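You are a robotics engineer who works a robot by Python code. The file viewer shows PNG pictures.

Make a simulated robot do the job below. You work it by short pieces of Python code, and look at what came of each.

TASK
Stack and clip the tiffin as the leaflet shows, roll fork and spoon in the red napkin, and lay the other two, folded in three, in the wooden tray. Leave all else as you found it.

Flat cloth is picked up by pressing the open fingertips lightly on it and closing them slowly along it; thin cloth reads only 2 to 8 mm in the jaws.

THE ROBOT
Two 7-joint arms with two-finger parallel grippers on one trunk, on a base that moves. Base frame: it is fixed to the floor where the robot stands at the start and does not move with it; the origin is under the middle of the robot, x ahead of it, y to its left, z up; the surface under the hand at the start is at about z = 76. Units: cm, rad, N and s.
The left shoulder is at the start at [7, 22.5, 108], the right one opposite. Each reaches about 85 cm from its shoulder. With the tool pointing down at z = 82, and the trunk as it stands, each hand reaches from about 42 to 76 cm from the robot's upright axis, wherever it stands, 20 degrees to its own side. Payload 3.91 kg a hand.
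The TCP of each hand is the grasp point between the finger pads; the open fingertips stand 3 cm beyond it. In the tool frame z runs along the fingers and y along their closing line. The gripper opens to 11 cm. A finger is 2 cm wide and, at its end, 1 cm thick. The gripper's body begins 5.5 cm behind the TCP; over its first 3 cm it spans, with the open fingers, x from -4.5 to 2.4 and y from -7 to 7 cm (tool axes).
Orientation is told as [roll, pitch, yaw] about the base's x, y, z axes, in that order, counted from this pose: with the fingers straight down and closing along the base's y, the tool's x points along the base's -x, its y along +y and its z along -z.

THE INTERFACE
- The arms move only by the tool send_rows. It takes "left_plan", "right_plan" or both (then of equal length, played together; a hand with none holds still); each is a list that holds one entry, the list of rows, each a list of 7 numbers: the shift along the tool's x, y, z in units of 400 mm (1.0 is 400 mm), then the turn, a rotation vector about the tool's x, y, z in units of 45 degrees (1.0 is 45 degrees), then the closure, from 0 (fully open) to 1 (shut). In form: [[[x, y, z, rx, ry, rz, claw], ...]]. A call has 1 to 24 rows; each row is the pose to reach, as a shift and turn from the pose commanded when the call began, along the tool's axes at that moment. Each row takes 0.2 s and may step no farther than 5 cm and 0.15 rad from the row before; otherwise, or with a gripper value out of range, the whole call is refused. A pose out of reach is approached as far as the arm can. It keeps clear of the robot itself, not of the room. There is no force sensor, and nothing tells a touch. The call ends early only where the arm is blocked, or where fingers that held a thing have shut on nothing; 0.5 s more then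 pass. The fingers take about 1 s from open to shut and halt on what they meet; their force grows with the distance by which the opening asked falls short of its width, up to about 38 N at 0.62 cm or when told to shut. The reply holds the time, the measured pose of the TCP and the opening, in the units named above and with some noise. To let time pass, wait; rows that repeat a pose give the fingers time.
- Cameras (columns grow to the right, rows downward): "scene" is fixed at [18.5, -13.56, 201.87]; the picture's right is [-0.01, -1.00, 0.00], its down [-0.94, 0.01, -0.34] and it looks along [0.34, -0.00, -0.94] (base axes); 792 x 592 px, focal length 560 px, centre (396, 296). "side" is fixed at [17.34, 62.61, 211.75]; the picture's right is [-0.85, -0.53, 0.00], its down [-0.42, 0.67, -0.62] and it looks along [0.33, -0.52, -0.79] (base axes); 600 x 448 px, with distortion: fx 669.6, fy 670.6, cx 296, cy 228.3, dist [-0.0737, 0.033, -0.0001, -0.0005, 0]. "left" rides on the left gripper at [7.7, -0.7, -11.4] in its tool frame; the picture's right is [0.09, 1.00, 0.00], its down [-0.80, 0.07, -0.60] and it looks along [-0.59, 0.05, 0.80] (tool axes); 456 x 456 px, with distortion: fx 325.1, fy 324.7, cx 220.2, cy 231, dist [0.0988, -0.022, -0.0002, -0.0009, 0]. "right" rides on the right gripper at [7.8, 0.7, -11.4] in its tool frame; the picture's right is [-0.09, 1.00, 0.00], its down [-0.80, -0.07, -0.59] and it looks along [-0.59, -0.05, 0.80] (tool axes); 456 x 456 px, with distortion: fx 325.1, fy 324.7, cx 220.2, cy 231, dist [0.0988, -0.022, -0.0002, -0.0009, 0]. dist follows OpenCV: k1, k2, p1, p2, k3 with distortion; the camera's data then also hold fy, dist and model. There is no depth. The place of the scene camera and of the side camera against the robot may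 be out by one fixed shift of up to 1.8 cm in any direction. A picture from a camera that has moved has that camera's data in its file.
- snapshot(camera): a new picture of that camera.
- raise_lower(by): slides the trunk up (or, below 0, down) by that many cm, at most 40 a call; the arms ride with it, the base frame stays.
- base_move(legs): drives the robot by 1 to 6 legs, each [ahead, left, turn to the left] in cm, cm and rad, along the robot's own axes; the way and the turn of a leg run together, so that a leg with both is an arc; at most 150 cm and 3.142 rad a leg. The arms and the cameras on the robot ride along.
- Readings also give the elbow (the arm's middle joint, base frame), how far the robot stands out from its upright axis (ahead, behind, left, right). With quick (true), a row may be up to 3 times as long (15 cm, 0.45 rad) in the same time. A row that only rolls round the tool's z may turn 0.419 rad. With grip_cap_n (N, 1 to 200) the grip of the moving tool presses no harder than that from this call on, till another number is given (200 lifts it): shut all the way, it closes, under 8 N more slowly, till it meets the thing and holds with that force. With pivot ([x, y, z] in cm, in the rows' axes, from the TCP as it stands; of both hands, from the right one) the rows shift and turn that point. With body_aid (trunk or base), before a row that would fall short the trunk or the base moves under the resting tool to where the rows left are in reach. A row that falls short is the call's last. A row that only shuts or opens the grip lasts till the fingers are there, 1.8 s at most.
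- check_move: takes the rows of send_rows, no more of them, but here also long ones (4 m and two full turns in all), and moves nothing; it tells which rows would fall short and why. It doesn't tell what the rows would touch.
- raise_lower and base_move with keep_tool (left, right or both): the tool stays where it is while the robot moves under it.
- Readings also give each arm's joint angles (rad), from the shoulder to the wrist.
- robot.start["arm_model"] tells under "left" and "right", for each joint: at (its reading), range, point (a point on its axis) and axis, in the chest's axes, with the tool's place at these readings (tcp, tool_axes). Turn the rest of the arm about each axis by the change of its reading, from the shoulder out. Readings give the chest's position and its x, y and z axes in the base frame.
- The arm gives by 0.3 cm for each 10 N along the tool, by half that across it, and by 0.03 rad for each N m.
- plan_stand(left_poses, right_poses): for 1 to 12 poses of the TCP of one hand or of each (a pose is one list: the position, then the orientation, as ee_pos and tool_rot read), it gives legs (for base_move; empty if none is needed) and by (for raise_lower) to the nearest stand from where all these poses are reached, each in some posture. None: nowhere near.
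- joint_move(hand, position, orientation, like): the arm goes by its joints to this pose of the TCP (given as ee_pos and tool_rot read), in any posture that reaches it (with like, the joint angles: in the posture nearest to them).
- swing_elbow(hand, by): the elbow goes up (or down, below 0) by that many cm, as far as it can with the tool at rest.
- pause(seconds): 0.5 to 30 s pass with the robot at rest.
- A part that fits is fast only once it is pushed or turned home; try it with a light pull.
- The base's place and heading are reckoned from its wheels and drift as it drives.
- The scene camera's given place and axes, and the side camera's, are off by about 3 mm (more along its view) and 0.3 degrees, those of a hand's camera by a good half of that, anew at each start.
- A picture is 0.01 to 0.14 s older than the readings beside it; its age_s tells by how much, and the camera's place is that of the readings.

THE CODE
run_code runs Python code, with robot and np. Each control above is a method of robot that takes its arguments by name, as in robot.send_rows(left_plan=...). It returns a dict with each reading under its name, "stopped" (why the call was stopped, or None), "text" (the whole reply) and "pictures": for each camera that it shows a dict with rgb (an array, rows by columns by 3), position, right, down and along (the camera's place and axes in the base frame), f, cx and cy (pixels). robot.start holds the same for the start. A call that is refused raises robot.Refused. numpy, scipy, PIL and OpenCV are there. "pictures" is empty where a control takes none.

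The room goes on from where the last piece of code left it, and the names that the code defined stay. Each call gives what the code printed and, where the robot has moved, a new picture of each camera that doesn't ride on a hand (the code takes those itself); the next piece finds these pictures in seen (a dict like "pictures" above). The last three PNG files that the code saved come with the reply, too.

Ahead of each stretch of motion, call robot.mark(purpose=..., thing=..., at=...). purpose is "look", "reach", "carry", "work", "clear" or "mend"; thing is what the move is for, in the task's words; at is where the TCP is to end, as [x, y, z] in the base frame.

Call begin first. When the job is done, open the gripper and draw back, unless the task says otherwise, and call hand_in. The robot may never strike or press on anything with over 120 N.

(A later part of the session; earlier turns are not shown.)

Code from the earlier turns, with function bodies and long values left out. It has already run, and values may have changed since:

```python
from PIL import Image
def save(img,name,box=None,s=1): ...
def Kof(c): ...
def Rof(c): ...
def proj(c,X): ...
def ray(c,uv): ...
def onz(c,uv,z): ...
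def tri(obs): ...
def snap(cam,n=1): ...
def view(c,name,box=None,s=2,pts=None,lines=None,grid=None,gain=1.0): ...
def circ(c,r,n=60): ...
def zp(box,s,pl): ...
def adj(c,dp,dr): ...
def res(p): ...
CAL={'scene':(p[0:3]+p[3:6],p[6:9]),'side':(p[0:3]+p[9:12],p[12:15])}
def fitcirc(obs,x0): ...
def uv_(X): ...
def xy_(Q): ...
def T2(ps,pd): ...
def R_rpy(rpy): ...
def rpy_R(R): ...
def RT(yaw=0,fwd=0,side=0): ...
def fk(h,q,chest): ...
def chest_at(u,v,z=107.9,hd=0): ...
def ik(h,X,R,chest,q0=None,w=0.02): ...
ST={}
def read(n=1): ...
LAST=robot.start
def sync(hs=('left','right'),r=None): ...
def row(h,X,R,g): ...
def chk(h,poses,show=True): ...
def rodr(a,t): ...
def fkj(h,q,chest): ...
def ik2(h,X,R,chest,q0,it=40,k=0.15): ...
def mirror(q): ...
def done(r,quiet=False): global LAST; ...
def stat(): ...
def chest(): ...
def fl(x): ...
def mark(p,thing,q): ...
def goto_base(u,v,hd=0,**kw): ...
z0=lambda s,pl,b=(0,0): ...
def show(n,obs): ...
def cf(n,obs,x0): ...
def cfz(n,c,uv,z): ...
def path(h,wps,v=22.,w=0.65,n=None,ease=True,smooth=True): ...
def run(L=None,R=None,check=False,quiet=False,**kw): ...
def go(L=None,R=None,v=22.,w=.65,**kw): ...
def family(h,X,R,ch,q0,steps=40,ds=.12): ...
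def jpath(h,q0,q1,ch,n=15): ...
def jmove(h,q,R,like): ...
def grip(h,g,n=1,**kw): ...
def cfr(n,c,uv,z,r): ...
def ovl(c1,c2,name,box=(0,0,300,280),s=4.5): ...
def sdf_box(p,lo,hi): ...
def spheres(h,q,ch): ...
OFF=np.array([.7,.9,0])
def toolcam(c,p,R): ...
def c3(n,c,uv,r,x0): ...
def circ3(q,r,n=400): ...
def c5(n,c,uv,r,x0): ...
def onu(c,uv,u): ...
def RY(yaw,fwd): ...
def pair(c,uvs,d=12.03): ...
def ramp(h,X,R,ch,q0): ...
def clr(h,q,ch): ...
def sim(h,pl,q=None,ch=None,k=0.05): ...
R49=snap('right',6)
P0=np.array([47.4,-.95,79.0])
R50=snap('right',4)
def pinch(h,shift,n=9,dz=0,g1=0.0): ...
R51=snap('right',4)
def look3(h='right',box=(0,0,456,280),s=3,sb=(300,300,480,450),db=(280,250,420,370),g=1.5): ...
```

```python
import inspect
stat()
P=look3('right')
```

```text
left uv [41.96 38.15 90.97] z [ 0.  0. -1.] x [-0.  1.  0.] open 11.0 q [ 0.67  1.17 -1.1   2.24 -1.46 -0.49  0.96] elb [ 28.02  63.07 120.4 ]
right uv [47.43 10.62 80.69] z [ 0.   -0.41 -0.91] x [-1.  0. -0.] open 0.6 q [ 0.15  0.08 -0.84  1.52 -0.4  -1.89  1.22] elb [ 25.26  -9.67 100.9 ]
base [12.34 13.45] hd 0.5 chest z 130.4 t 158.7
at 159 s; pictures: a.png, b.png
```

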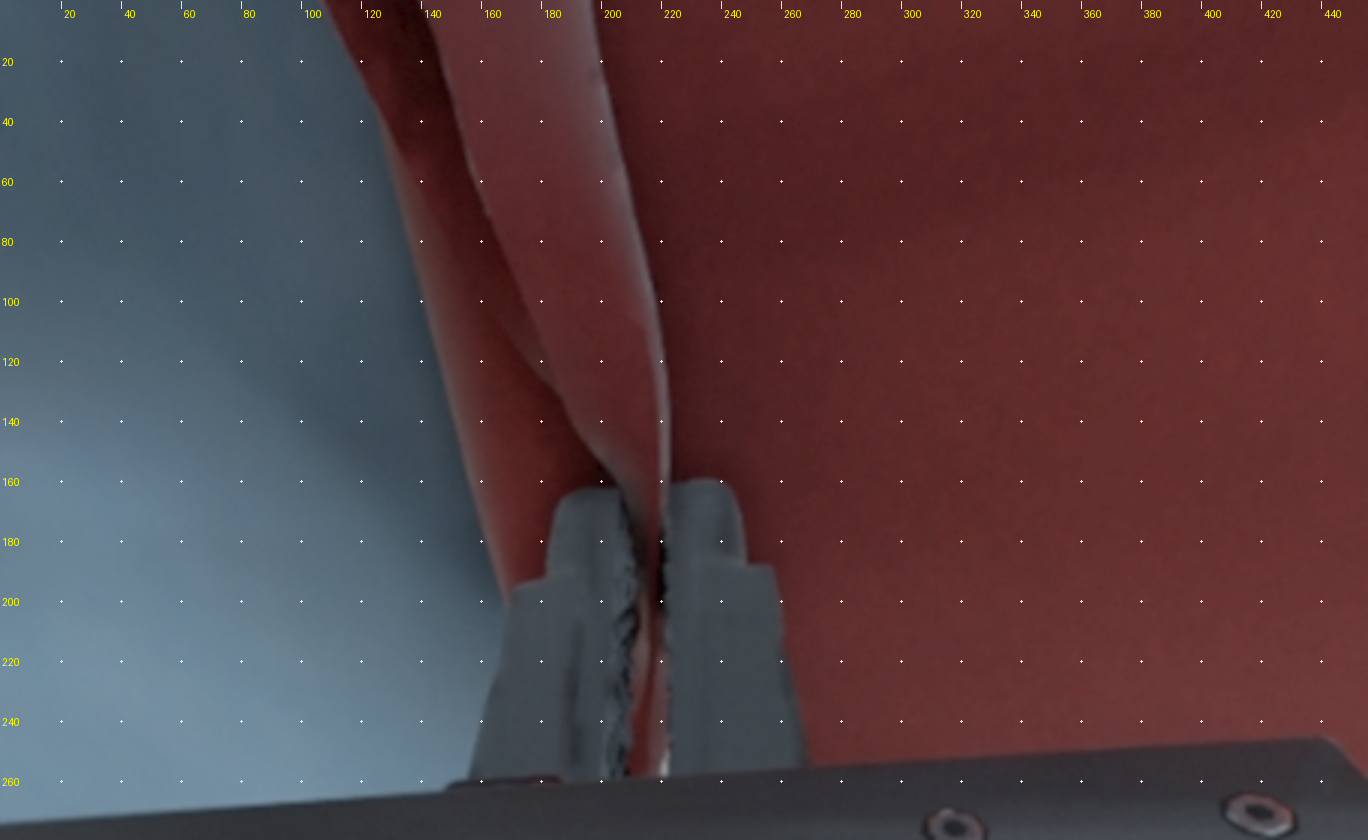

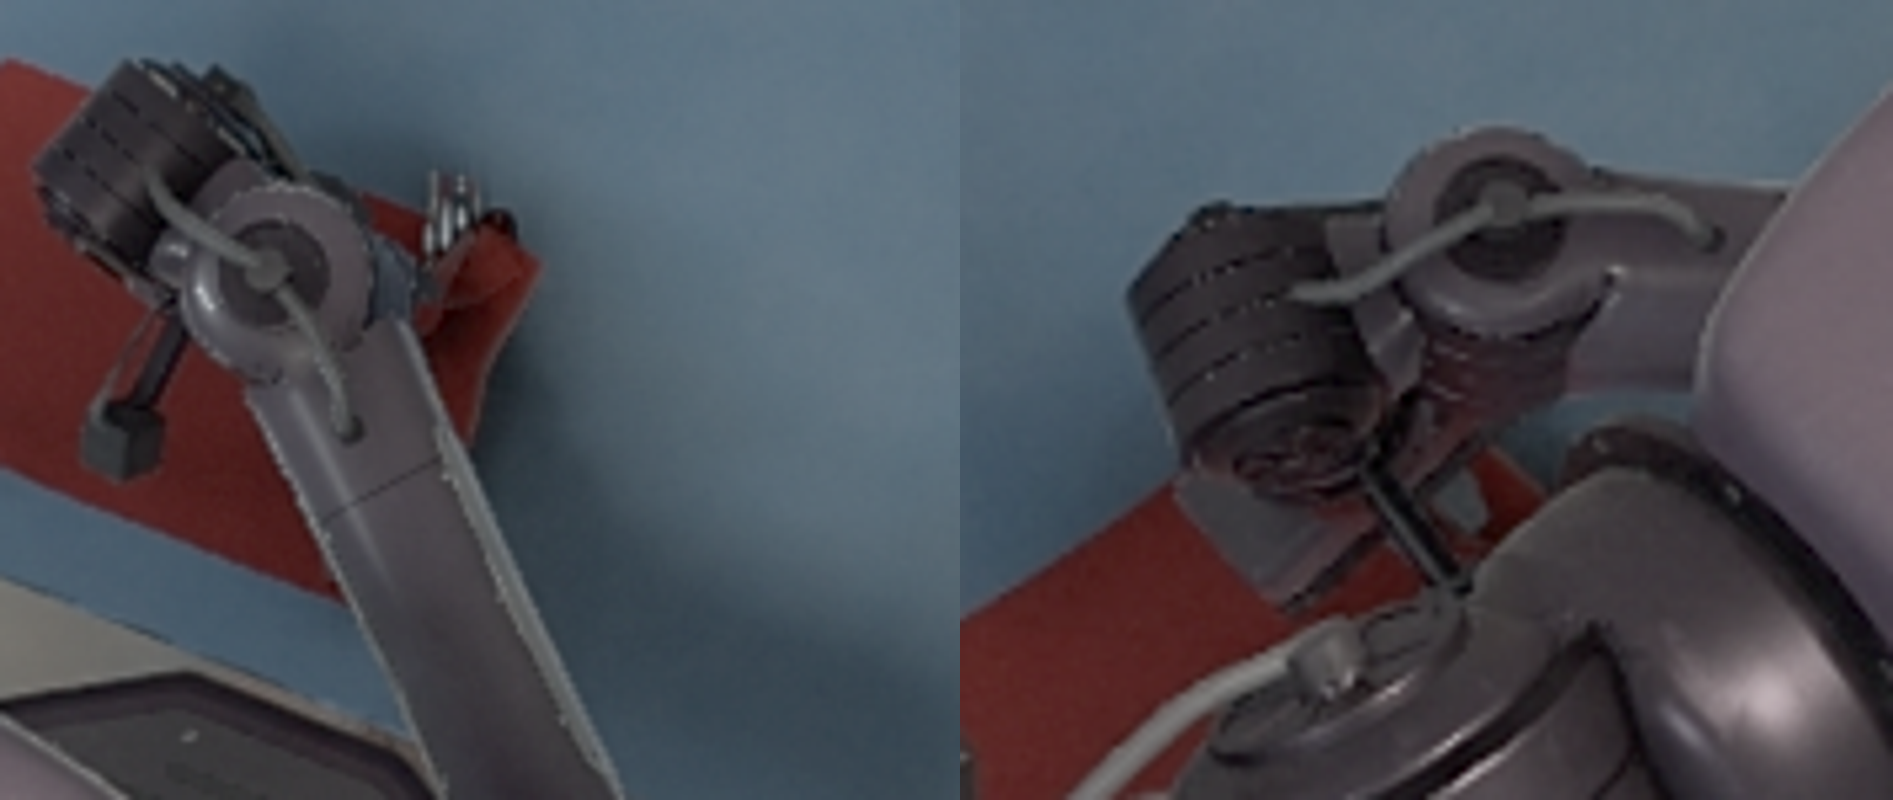

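```python
view(P[1],'a.png',None,2,gain=1.4); view(P[2],'b.png',None,2.5,gain=1.4)
l=snap('left',4); view(l,'c.png',None,2,gain=1.4)
print(CAL,OFF)
```

```text
{'scene': (array([ 0.69, -0.02,  0.87]), array([-0., -0.,  0.])), 'side': (array([ 0.37, -0.13,  0.52]), array([ 0.,  0., -0.]))} [0.7 0.9 0. ]
at 159 s; pictures: a.png, b.png, c.png
```

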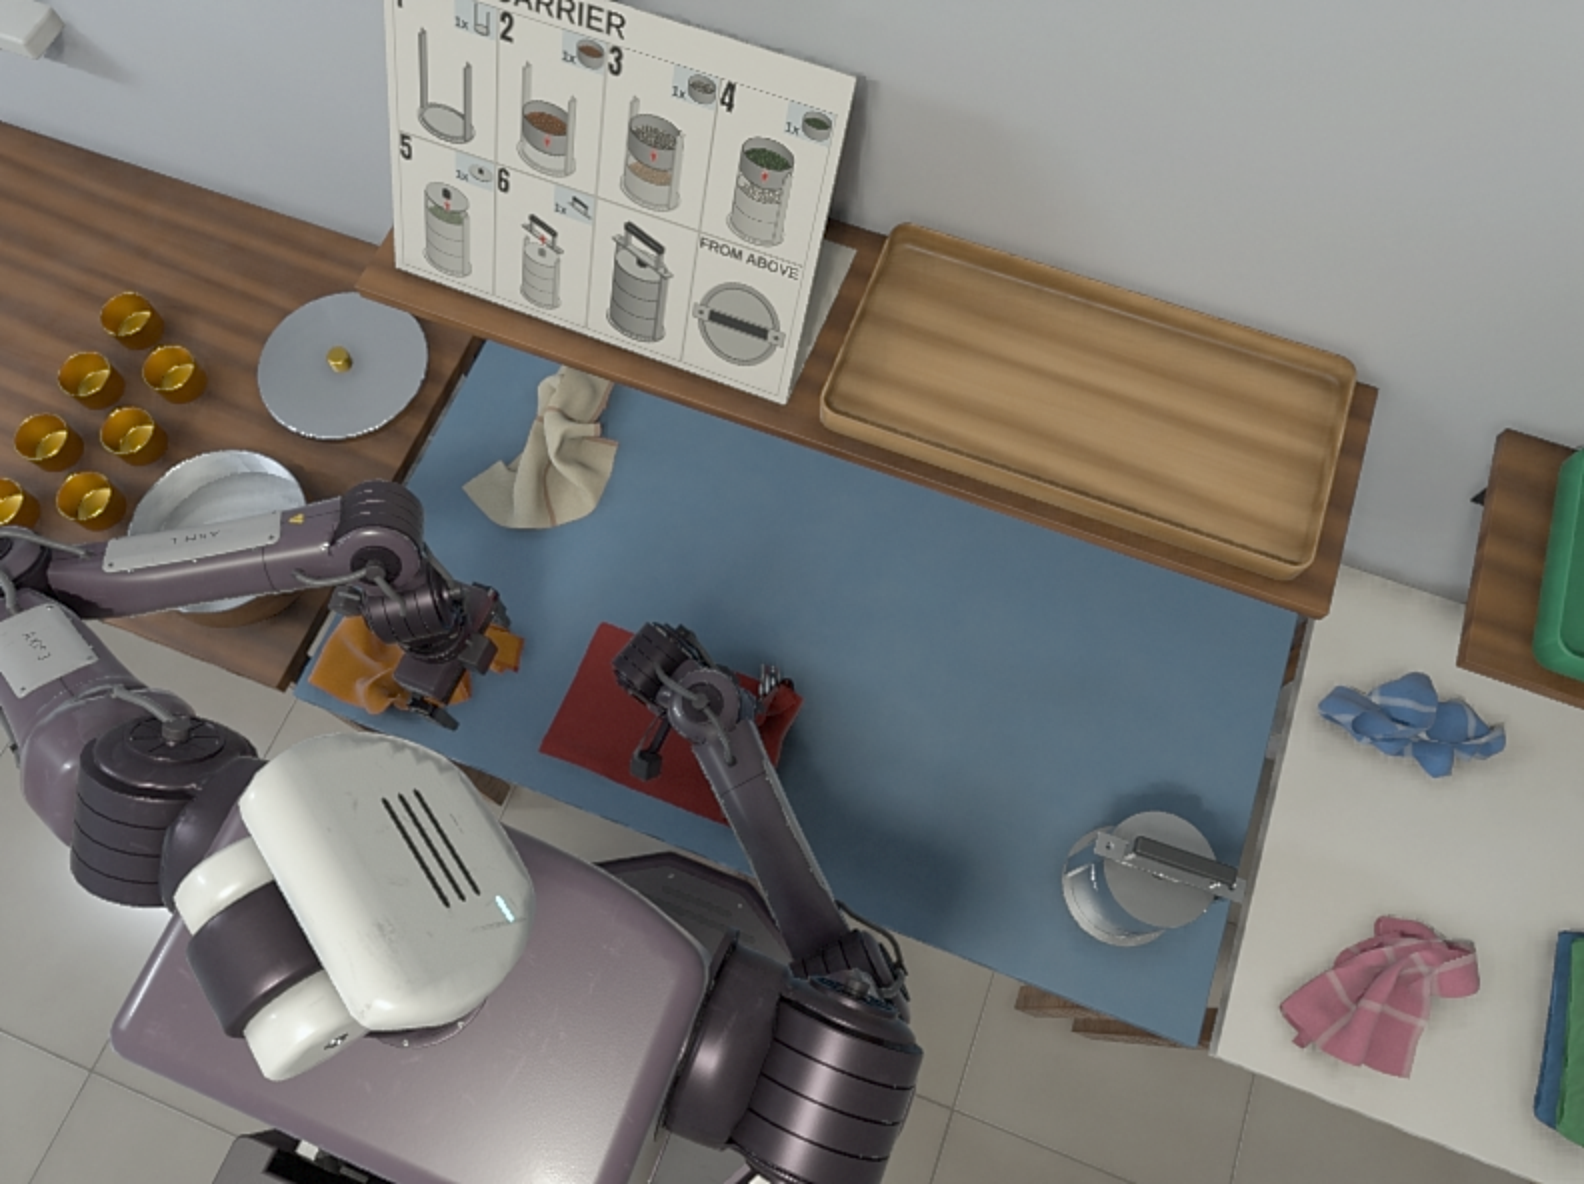

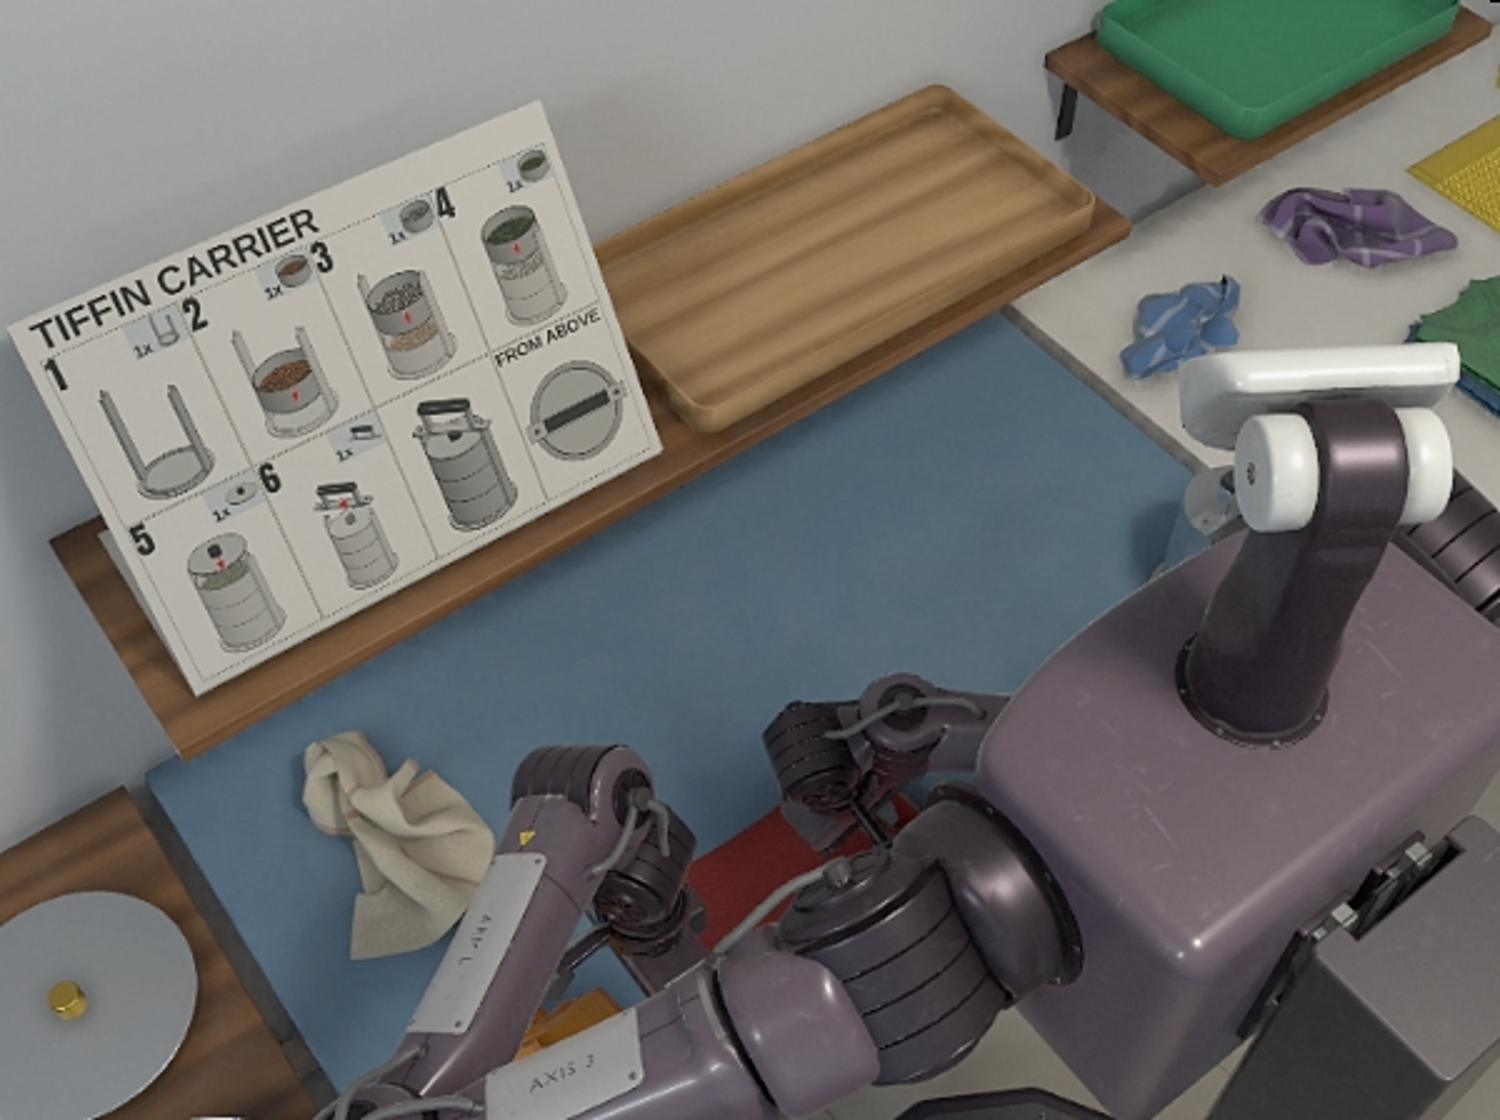

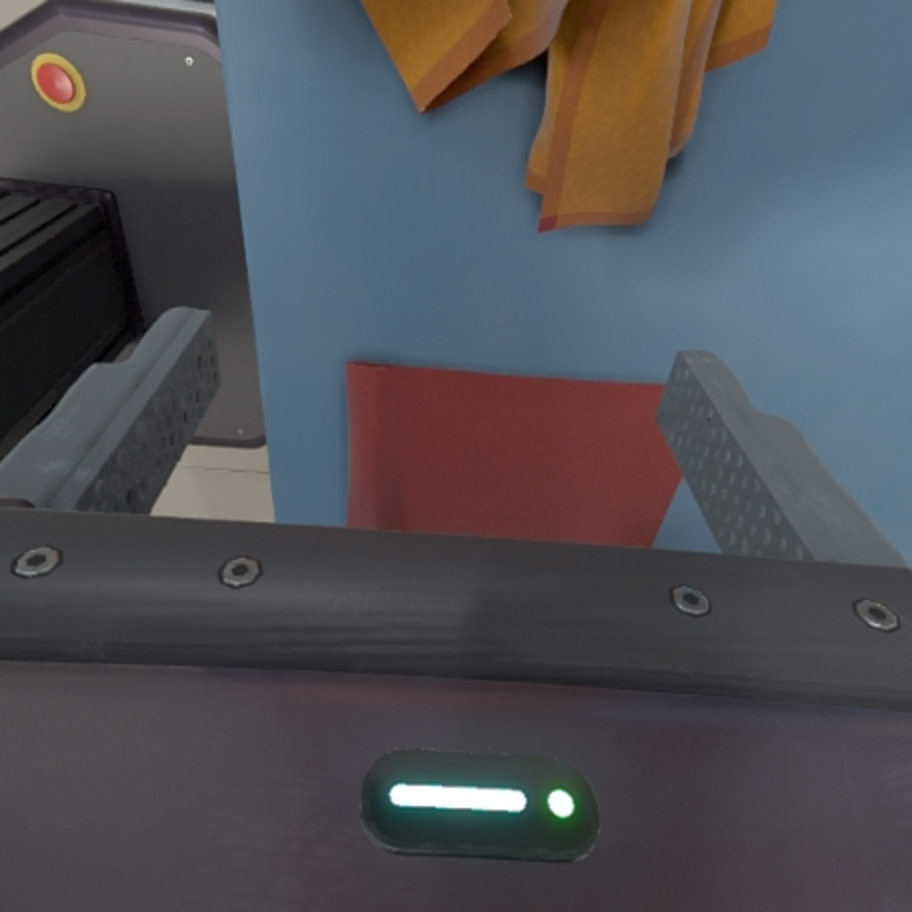

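```python
mark('clear','red napkin',[47.4,13,90])
pl=[(ST['right']['p'],ST['right']['R'],2.6)]
ST['right']['g']=2.6
pl+=path('right',[([47.4,12.4,84],RT(0,0,-20),3.0),([48.5,12,91],RT(0,0,0),5.0)],v=16)
ST['right']['g']=0
run(None,pl)
P=look3('right')
```

```text
left uv [41.98 38.15 90.96] z [ 0.  0. -1.] x [-0.  1.  0.] open 11.0 q [ 0.67  1.17 -1.1   2.24 -1.46 -0.49  0.96] elb [ 28.05  62.98 120.4 ]
right uv [48.61 11.95 91.02] z [ 0.  0. -1.] x [-1.  0.  0.] open 5.04 q [-0.1  -0.12 -0.45  1.92 -0.45 -1.92  0.87] elb [ 18.25  -4.55 100.7 ]
base [12.34 13.45] hd 0.5 chest z 130.43 t 161.1
 err right [ 0.11 -0.05  0.02] [ 0.   -0.   -0.04]
at 161 s; pictures: scene, side, a.png, b.png
```

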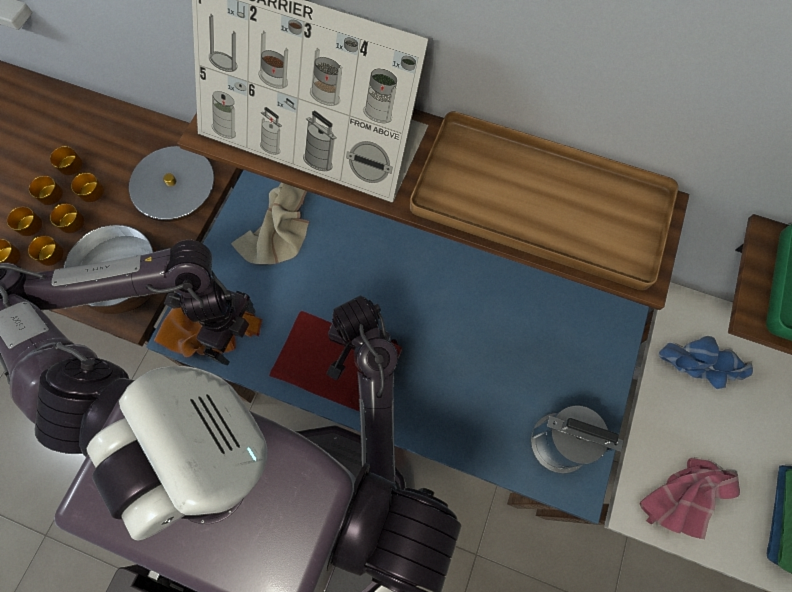

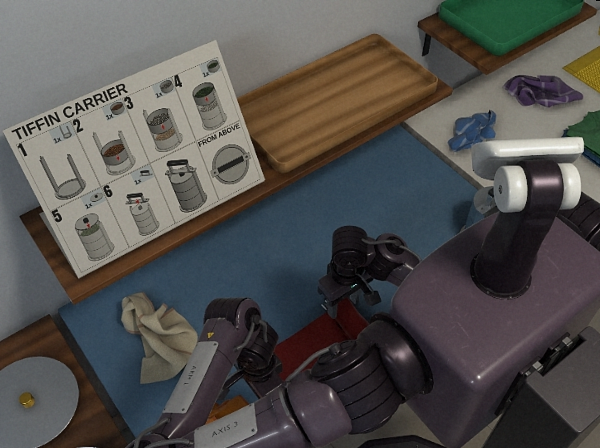

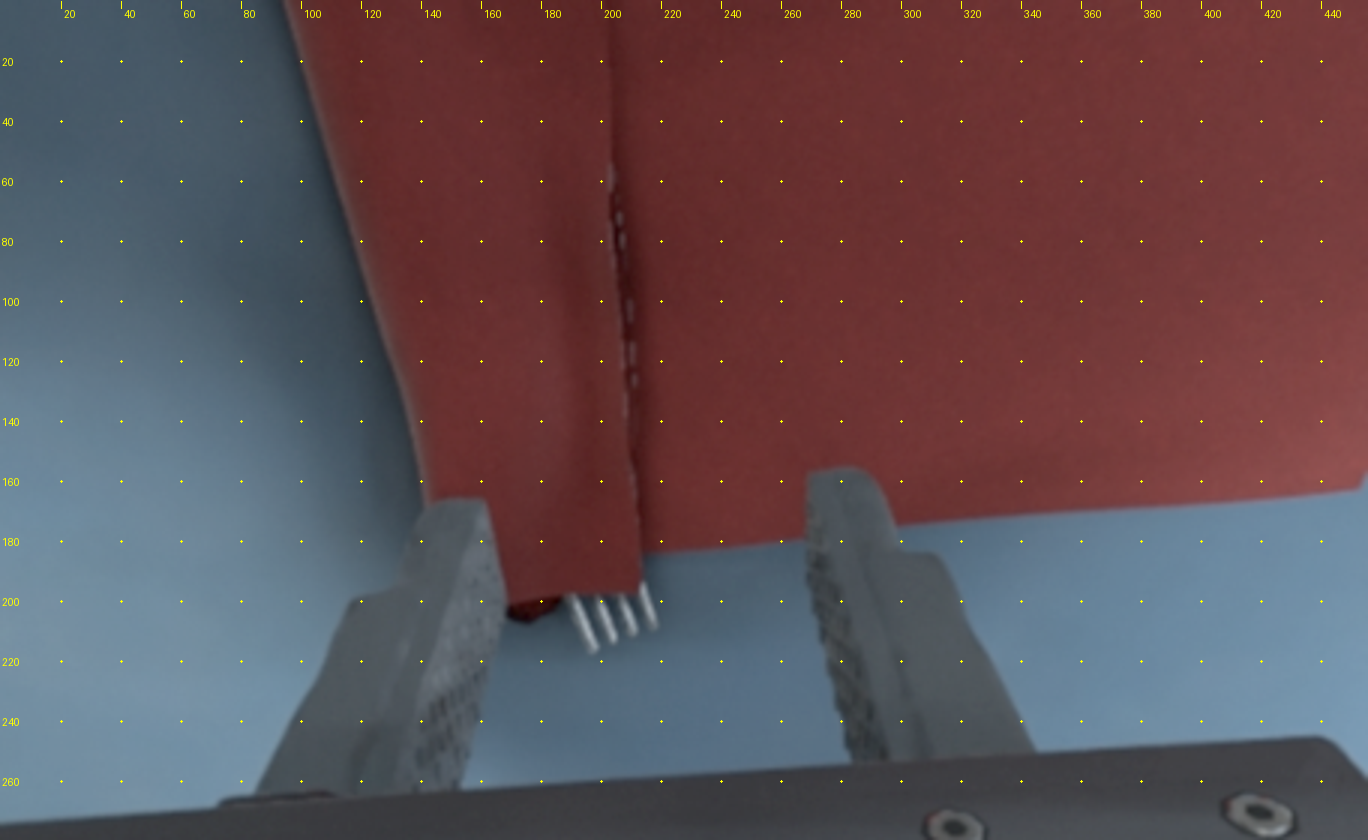

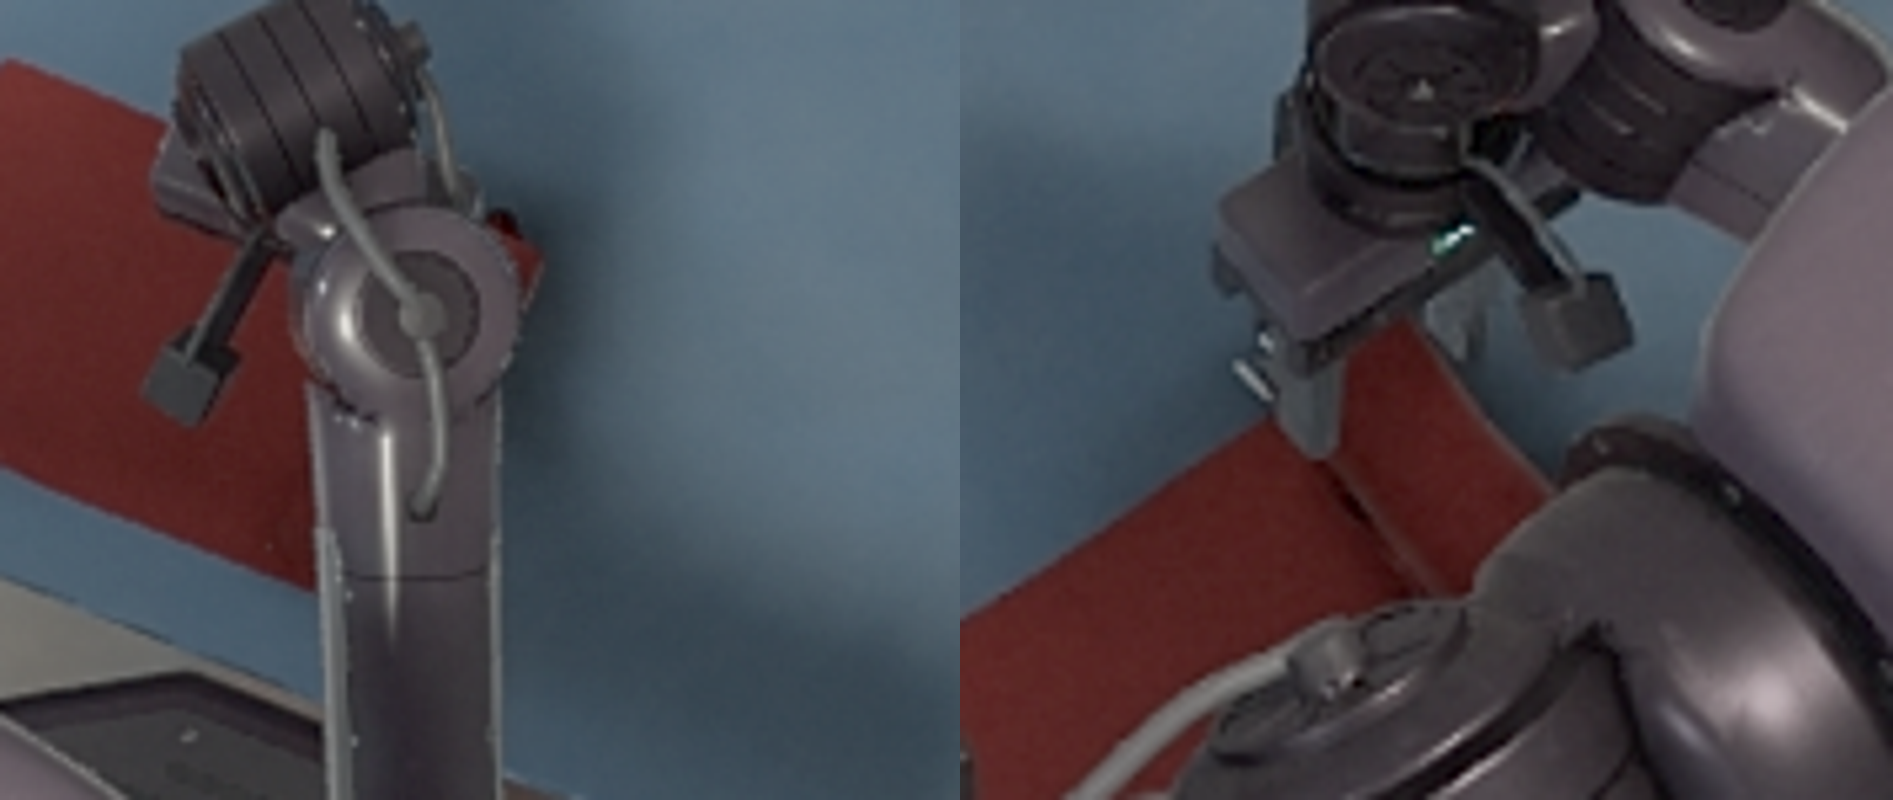

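```python
a=P[0]
def U(c,px,z): return uv_(onz(c,np.array(px,float),z))
print('flap edge',U(a,[(203,0),(203,50),(207,120),(210,160),(213,195)],77.6))
print('fold',U(a,[(94,0),(110,50),(126,100),(138,140),(142,165)],77.0))
print('fork handle side',U(a,[(204,58),(207,80),(210,105),(211,127)],77.2))
print('tines',U(a,[(197,216),(204,213),(211,211),(217,209)],78.0))
print('spoon tip',U(a,[(175,206)],77.5))
print('far edge',U(a,[(214,184),(268,179),(300,174),(400,166),(452,162)],76.4))
view(a,'a.png',(80,0,280,240),5,gain=2.0,grid=20)
l=snap('left',4)
print('left end',U(l,[(174,181),(230,186),(300,190),(332,192)],76.4))
view(l,'b.png',(150,150,400,290),5,gain=1.6,grid=20)
```

```text
flap edge [[41.73 11.53 77.6 ]
 [44.28 11.21 77.6 ]
 [48.79 10.95 77.6 ]
 [51.99 10.82 77.6 ]
 [55.29 10.73 77.6 ]]
fold [[41.27  4.78 77.  ]
 [43.9   4.92 77.  ]
 [47.07  5.1  77.  ]
 [50.09  5.22 77.  ]
 [52.23  5.02 77.  ]]
fork handle side [[44.8  11.19 77.2 ]
 [46.16 11.24 77.2 ]
 [47.85 11.27 77.2 ]
 [49.47 11.17 77.2 ]]
tines [[57.11  9.09 78.  ]
 [56.84  9.76 78.  ]
 [56.69 10.41 78.  ]
 [56.52 10.97 78.  ]]
spoon tip [[56.19  7.18 77.5 ]]
far edge [[54.86 10.84 76.4 ]
 [54.8  15.69 76.4 ]
 [54.58 18.48 76.4 ]
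 [54.68 26.8  76.4 ]
 [54.76 30.86 76.4 ]]
left end [[38.46 31.91 76.4 ]
 [43.48 31.86 76.4 ]
 [49.84 31.98 76.4 ]
 [52.75 32.01 76.4 ]]
at 161 s; pictures: a.png, b.png
```

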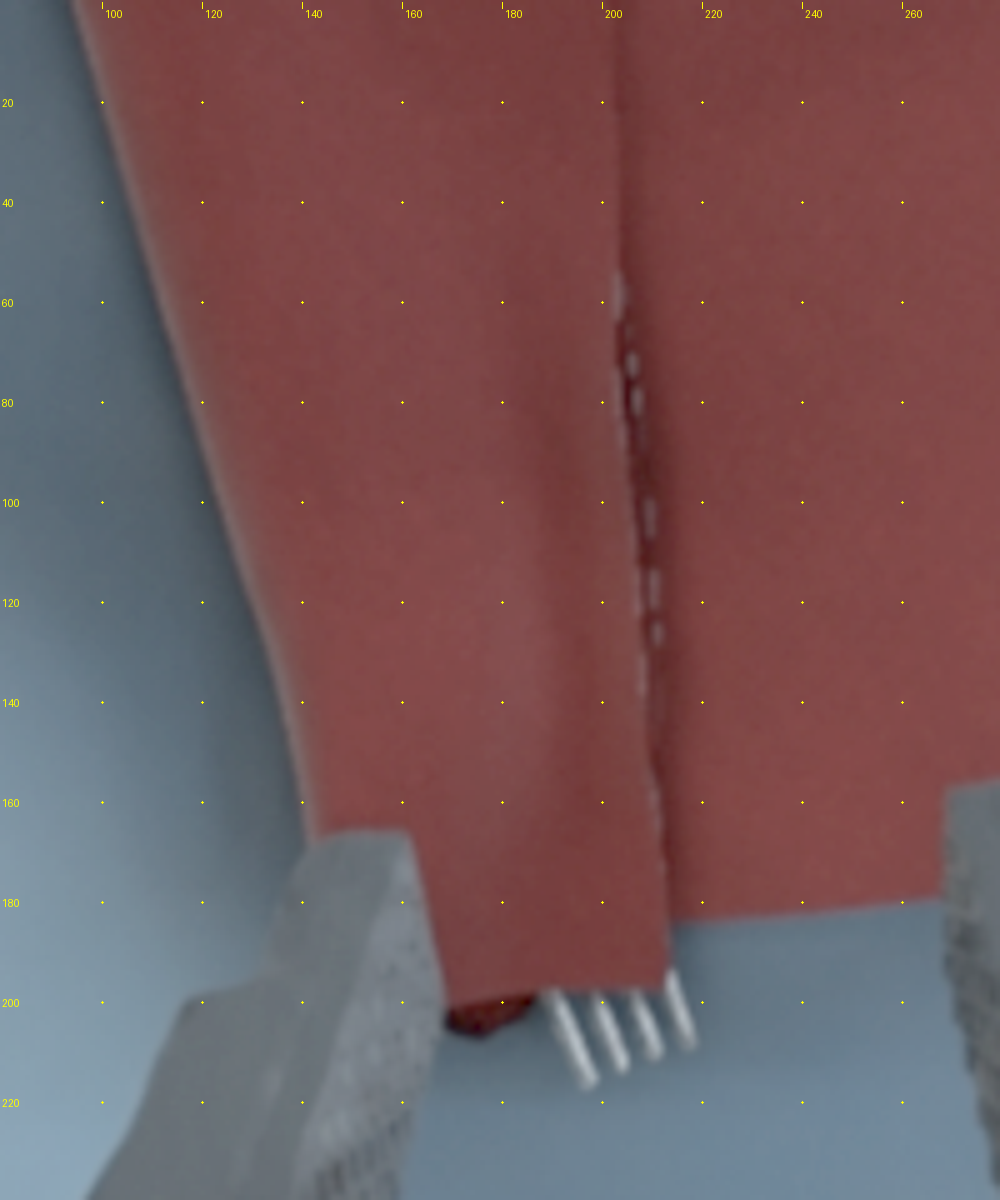

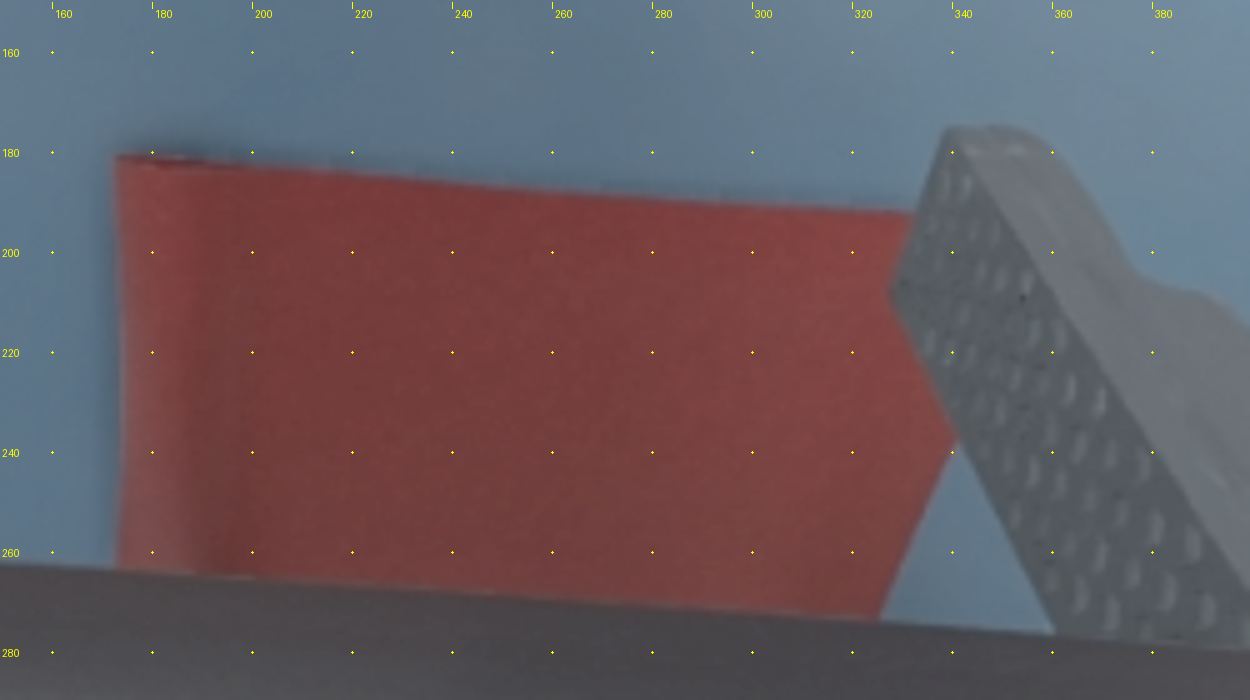

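```python
print(LAST['text'])
sc=adj(P[1],*CAL['scene']); sd=adj(P[2],*CAL['side'])
print(U(sc,[(255,393),(250,402),(510,493),(508,503),(537,516)],0.0))
view(P[1],'a.png',(120,300,480,500),4,gain=2.0,grid=20)
print(robot.start['arm_model']['left'])
```

```text
time_s: 161.1
left_ee_pos: [52.88, 20.53, 90.96]
left_tool_rot: [0.0, 0.0, -1.937]
left_opening: 11.0
left_joint angles: [0.665, 1.168, -1.103, 2.238, -1.461, -0.494, 0.956]
left_elbow: [48.8, 48.7, 120.4]
right_ee_pos: [49.66, -6.3, 91.02]
right_tool_rot: [0.0, 0.0, -0.368]
right_opening: 5.04
right_joint angles: [-0.098, -0.119, -0.445, 1.923, -0.454, -1.915, 0.873]
right_elbow: [15.4, -10.8, 100.7]
right joints allow a turn about the tool's z of: [2.967, -0.175]
trunk travel left (down, up): [-79.9, 14.1]
robot x, y, heading: [16.35, 8.12, -0.358]
stands out: [42.0, 26.0, 57.0, 28.0]
chest position: [16.69, 8.27, 130.43]
chest axes: [[0.9351, -0.3543, -0.0026], [0.3543, 0.9351, -0.0014], [0.0029, 0.0004, 1.0]]
[[ 39.39  55.01   0.  ]
 [ 35.82  55.28   0.  ]
 [ 39.29 -41.3    0.  ]
 [ 35.97 -41.59   0.  ]
 [ 35.49 -51.92   0.  ]]
{'at': [2.70701, 0.01117, -2.26142, 1.98968, -0.49515, 0.80425, -2.68432], 'range': [[-1.15192, 2.96706], [-0.40143, 2.56563], [-2.56563, 2.56563], [0.03491, 2.51327], [-1.46608, 1.46608], [-2.00713, 2.00713], [-3.00197, 3.00197]], 'point': [[6.69, 15.73, 0.0], [6.69, 22.73, -0.01], [10.46, 22.85, 8.16], [20.41, 21.58, 26.72], [31.95, 0.75, 10.95], [36.82, -1.67, 5.79], [36.85, -1.71, 0.29]], 'axis': [[0.0, -1.0, 0.0022], [-0.9083, 0.0009, 0.4184], [-0.4183, -0.0131, -0.9082], [0.6972, 0.6363, -0.3303], [-0.619, 0.3018, -0.7251], [0.4415, 0.8972, -0.0035], [-0.0047, 0.0062, 1.0]], 'slides': [False, False, False, False, False, False, False], 'tcp': [36.91, -1.79, -13.21], 'tool_axes': [[-1.0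, 0.0, -0.0047], [0.0, 1.0, -0.0062], [0.0047, -0.0062, -1.0]]}
at 161 s; pictures: a.png
```

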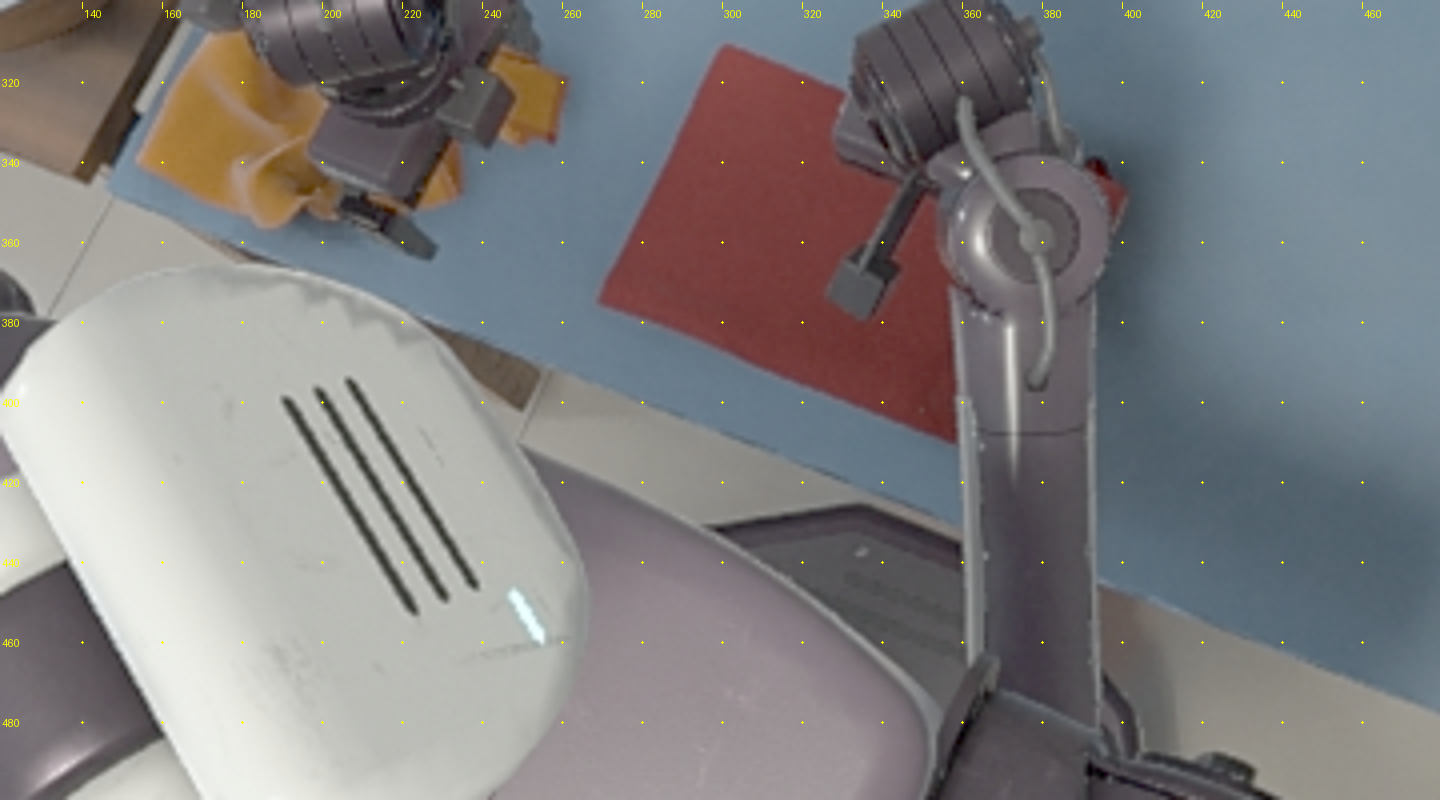

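```python
mark('reach','red napkin',[46.8,30.5,79])
goto_base(12.0,23.5,0.5)
P=look3('right',sb=(260,280,440,430))
a=P[0]
```

```text
left uv [41.7  48.54 90.96] z [ 0.  0. -1.] x [-0.  1.  0.] open 11.0 q [ 0.67  1.17 -1.1   2.24 -1.46 -0.49  0.96] elb [ 27.71  73.34 120.4 ]
right uv [48.3  22.36 90.97] z [-0. -0. -1.] x [-1.  0.  0.] open 5.04 q [-0.1  -0.12 -0.45  1.92 -0.45 -1.92  0.87] elb [ 18.03   5.76 100.7 ]
base [12.03 23.98] hd 0.5 chest z 130.43 t 162.9
at 163 s; pictures: scene, side, a.png, b.png
```

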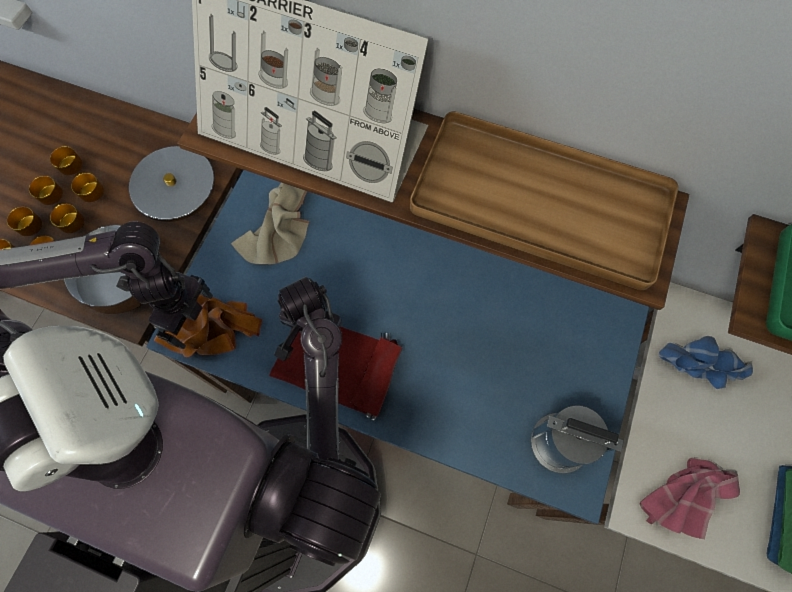

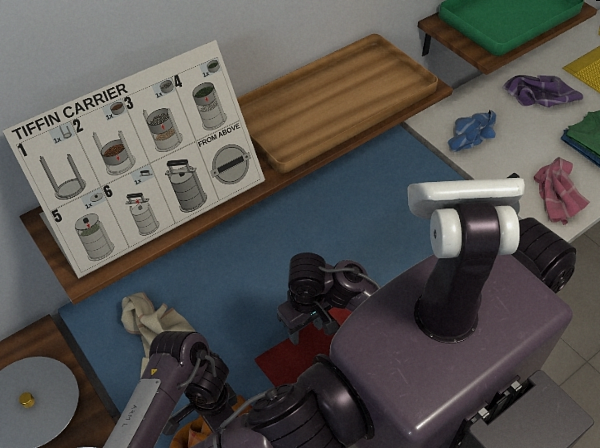

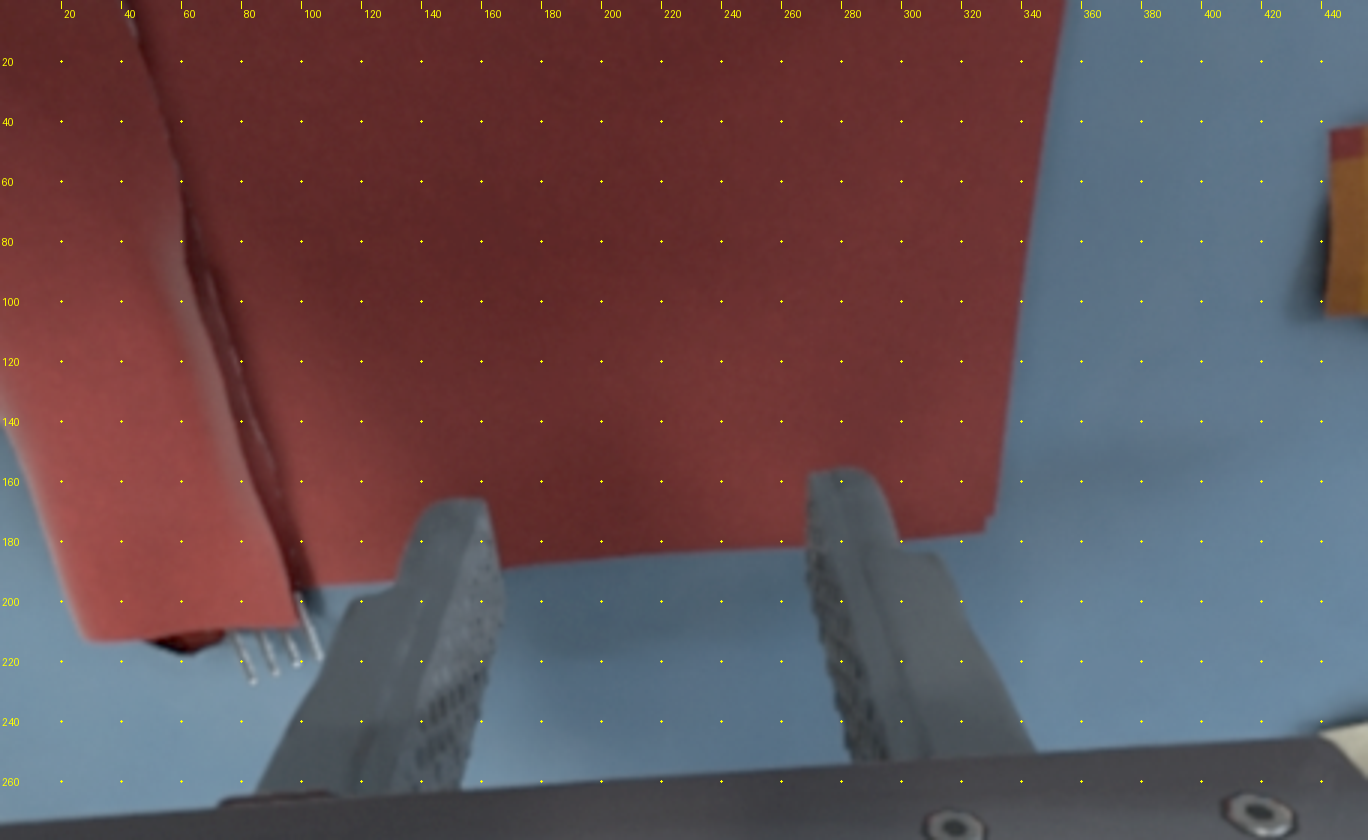

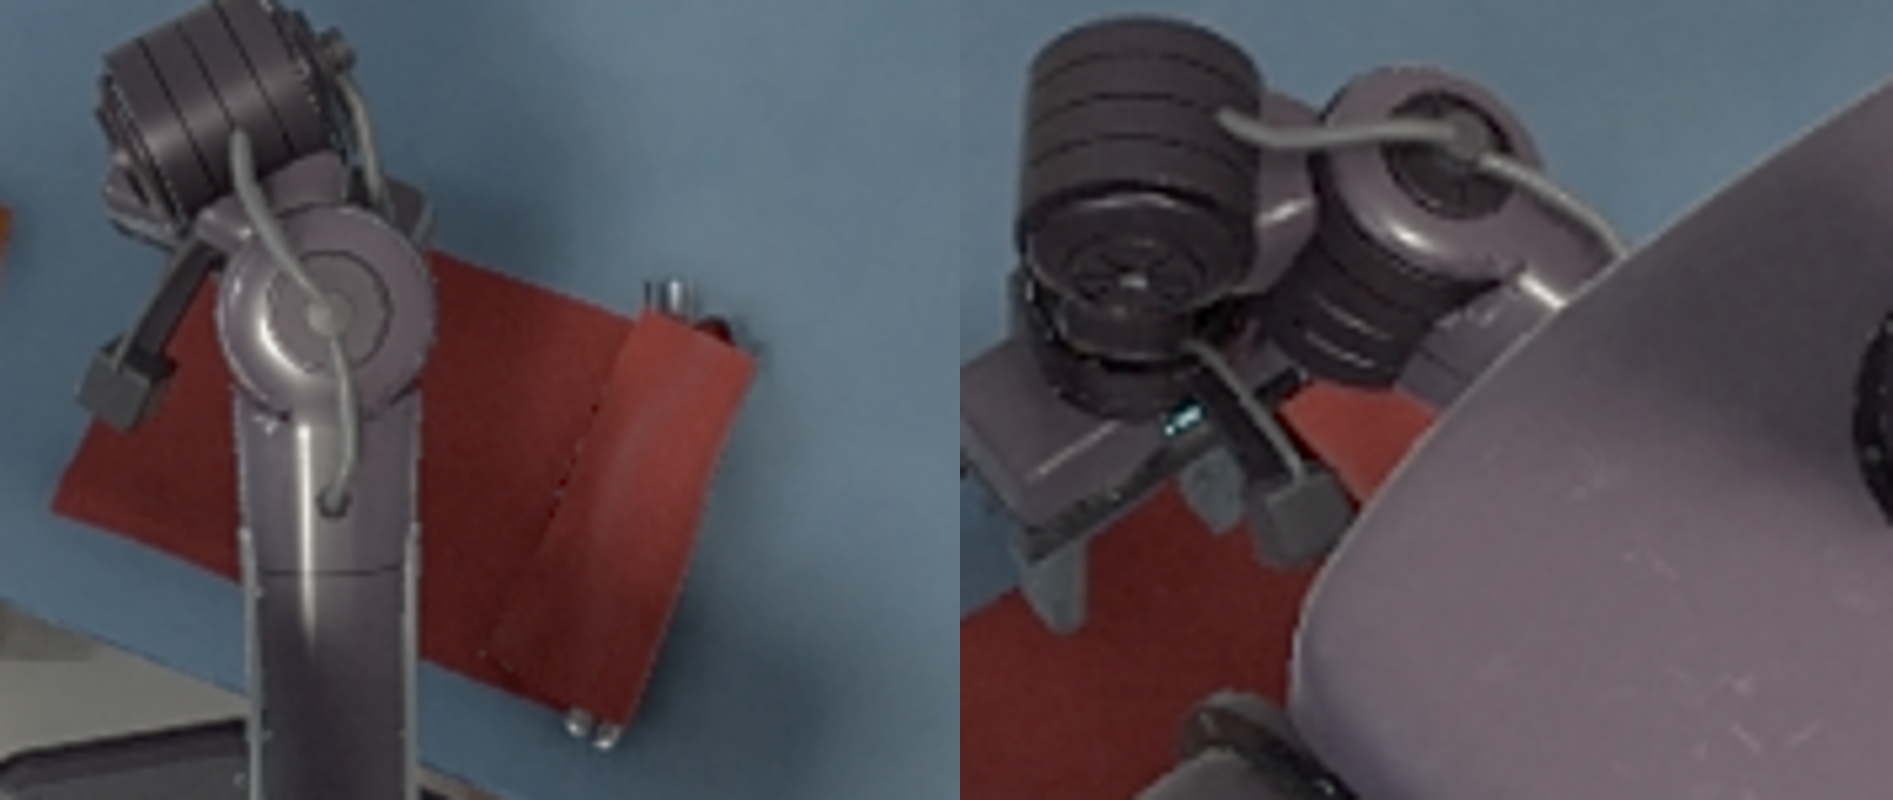

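```python
sc=adj(P[1],*CAL['scene'])
print('left end',U(a,[(355,0),(346,50),(340,100),(331,171),(328,177)],76.4))
print('tines',U(a,[(84,227),(92,224),(98,221),(106,219)],78.0))
print('flap',U(a,[(44,0),(60,70),(80,150),(99,208),(29,213)],77.6))
print('scene: handle ends',U(sc,[(368,415),(373,418)],77.2)+OFF,'flap corner',U(sc,[(351,402.8)],77)+OFF,'near left',U(sc,[(269.3,375.3)],76.4)+OFF,'near fold',U(sc,[(377.5,415)],77)+OFF,'far fold',U(sc,[(401.5,346)],77.6)+OFF,'tines',U(sc,[(386,332.3)],78)+OFF)
t0=a; b=snap('right',4)
l=snap('left',4); view(l,'c.png',(0,0,456,280),3,gain=1.4,grid=20)
R0=RT(0,0,-3)
go(R=[([46.8,30.5,84],R0,3.8),([46.8,30.5,79],R0,3.8),([46.8,26,86],RT(0,0,0),0),([46.8,11,93],RT(0,0,10),0),([46.8,-2,84],RT(0,0,20),0),([46.8,-4,80],RT(0,0,24),0)],check=True)
```

```text
left end [[42.41 31.44 76.4 ]
 [45.09 31.34 76.4 ]
 [48.33 31.42 76.4 ]
 [54.18 31.49 76.4 ]
 [54.74 31.3  76.4 ]]
tines [[57.07  9.08 78.  ]
 [56.8   9.89 78.  ]
 [56.52 10.53 78.  ]
 [56.37 11.3  78.  ]]
flap [[40.77 12.41 77.6 ]
 [44.43 11.82 77.6 ]
 [50.   11.1  77.6 ]
 [55.41 10.85 77.6 ]
 [55.43  4.66 77.6 ]]
scene: handle ends [[38.22  7.24 77.2 ]
 [38.    5.96 77.2 ]] flap corner [[39.4  11.81 77.  ]] near left [[38.66 31.71 76.4 ]] near fold [[38.99  5.29 77.  ]] far fold [[55.5  5.8 77.6]] tines [[57.2  10.27 78.  ]]
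17 rows: right hand would fall short: row 10, 11, 12, 13, 14, 15, 16, 17 (row 10: the arm would meet the robot's body; short by 2.0 cm and 0.017 rad; another posture of the arm reaches the last pose; with body_aid the robot looks for a place from which the rows are in reach)
at 163 s; pictures: scene, side, c.png
```

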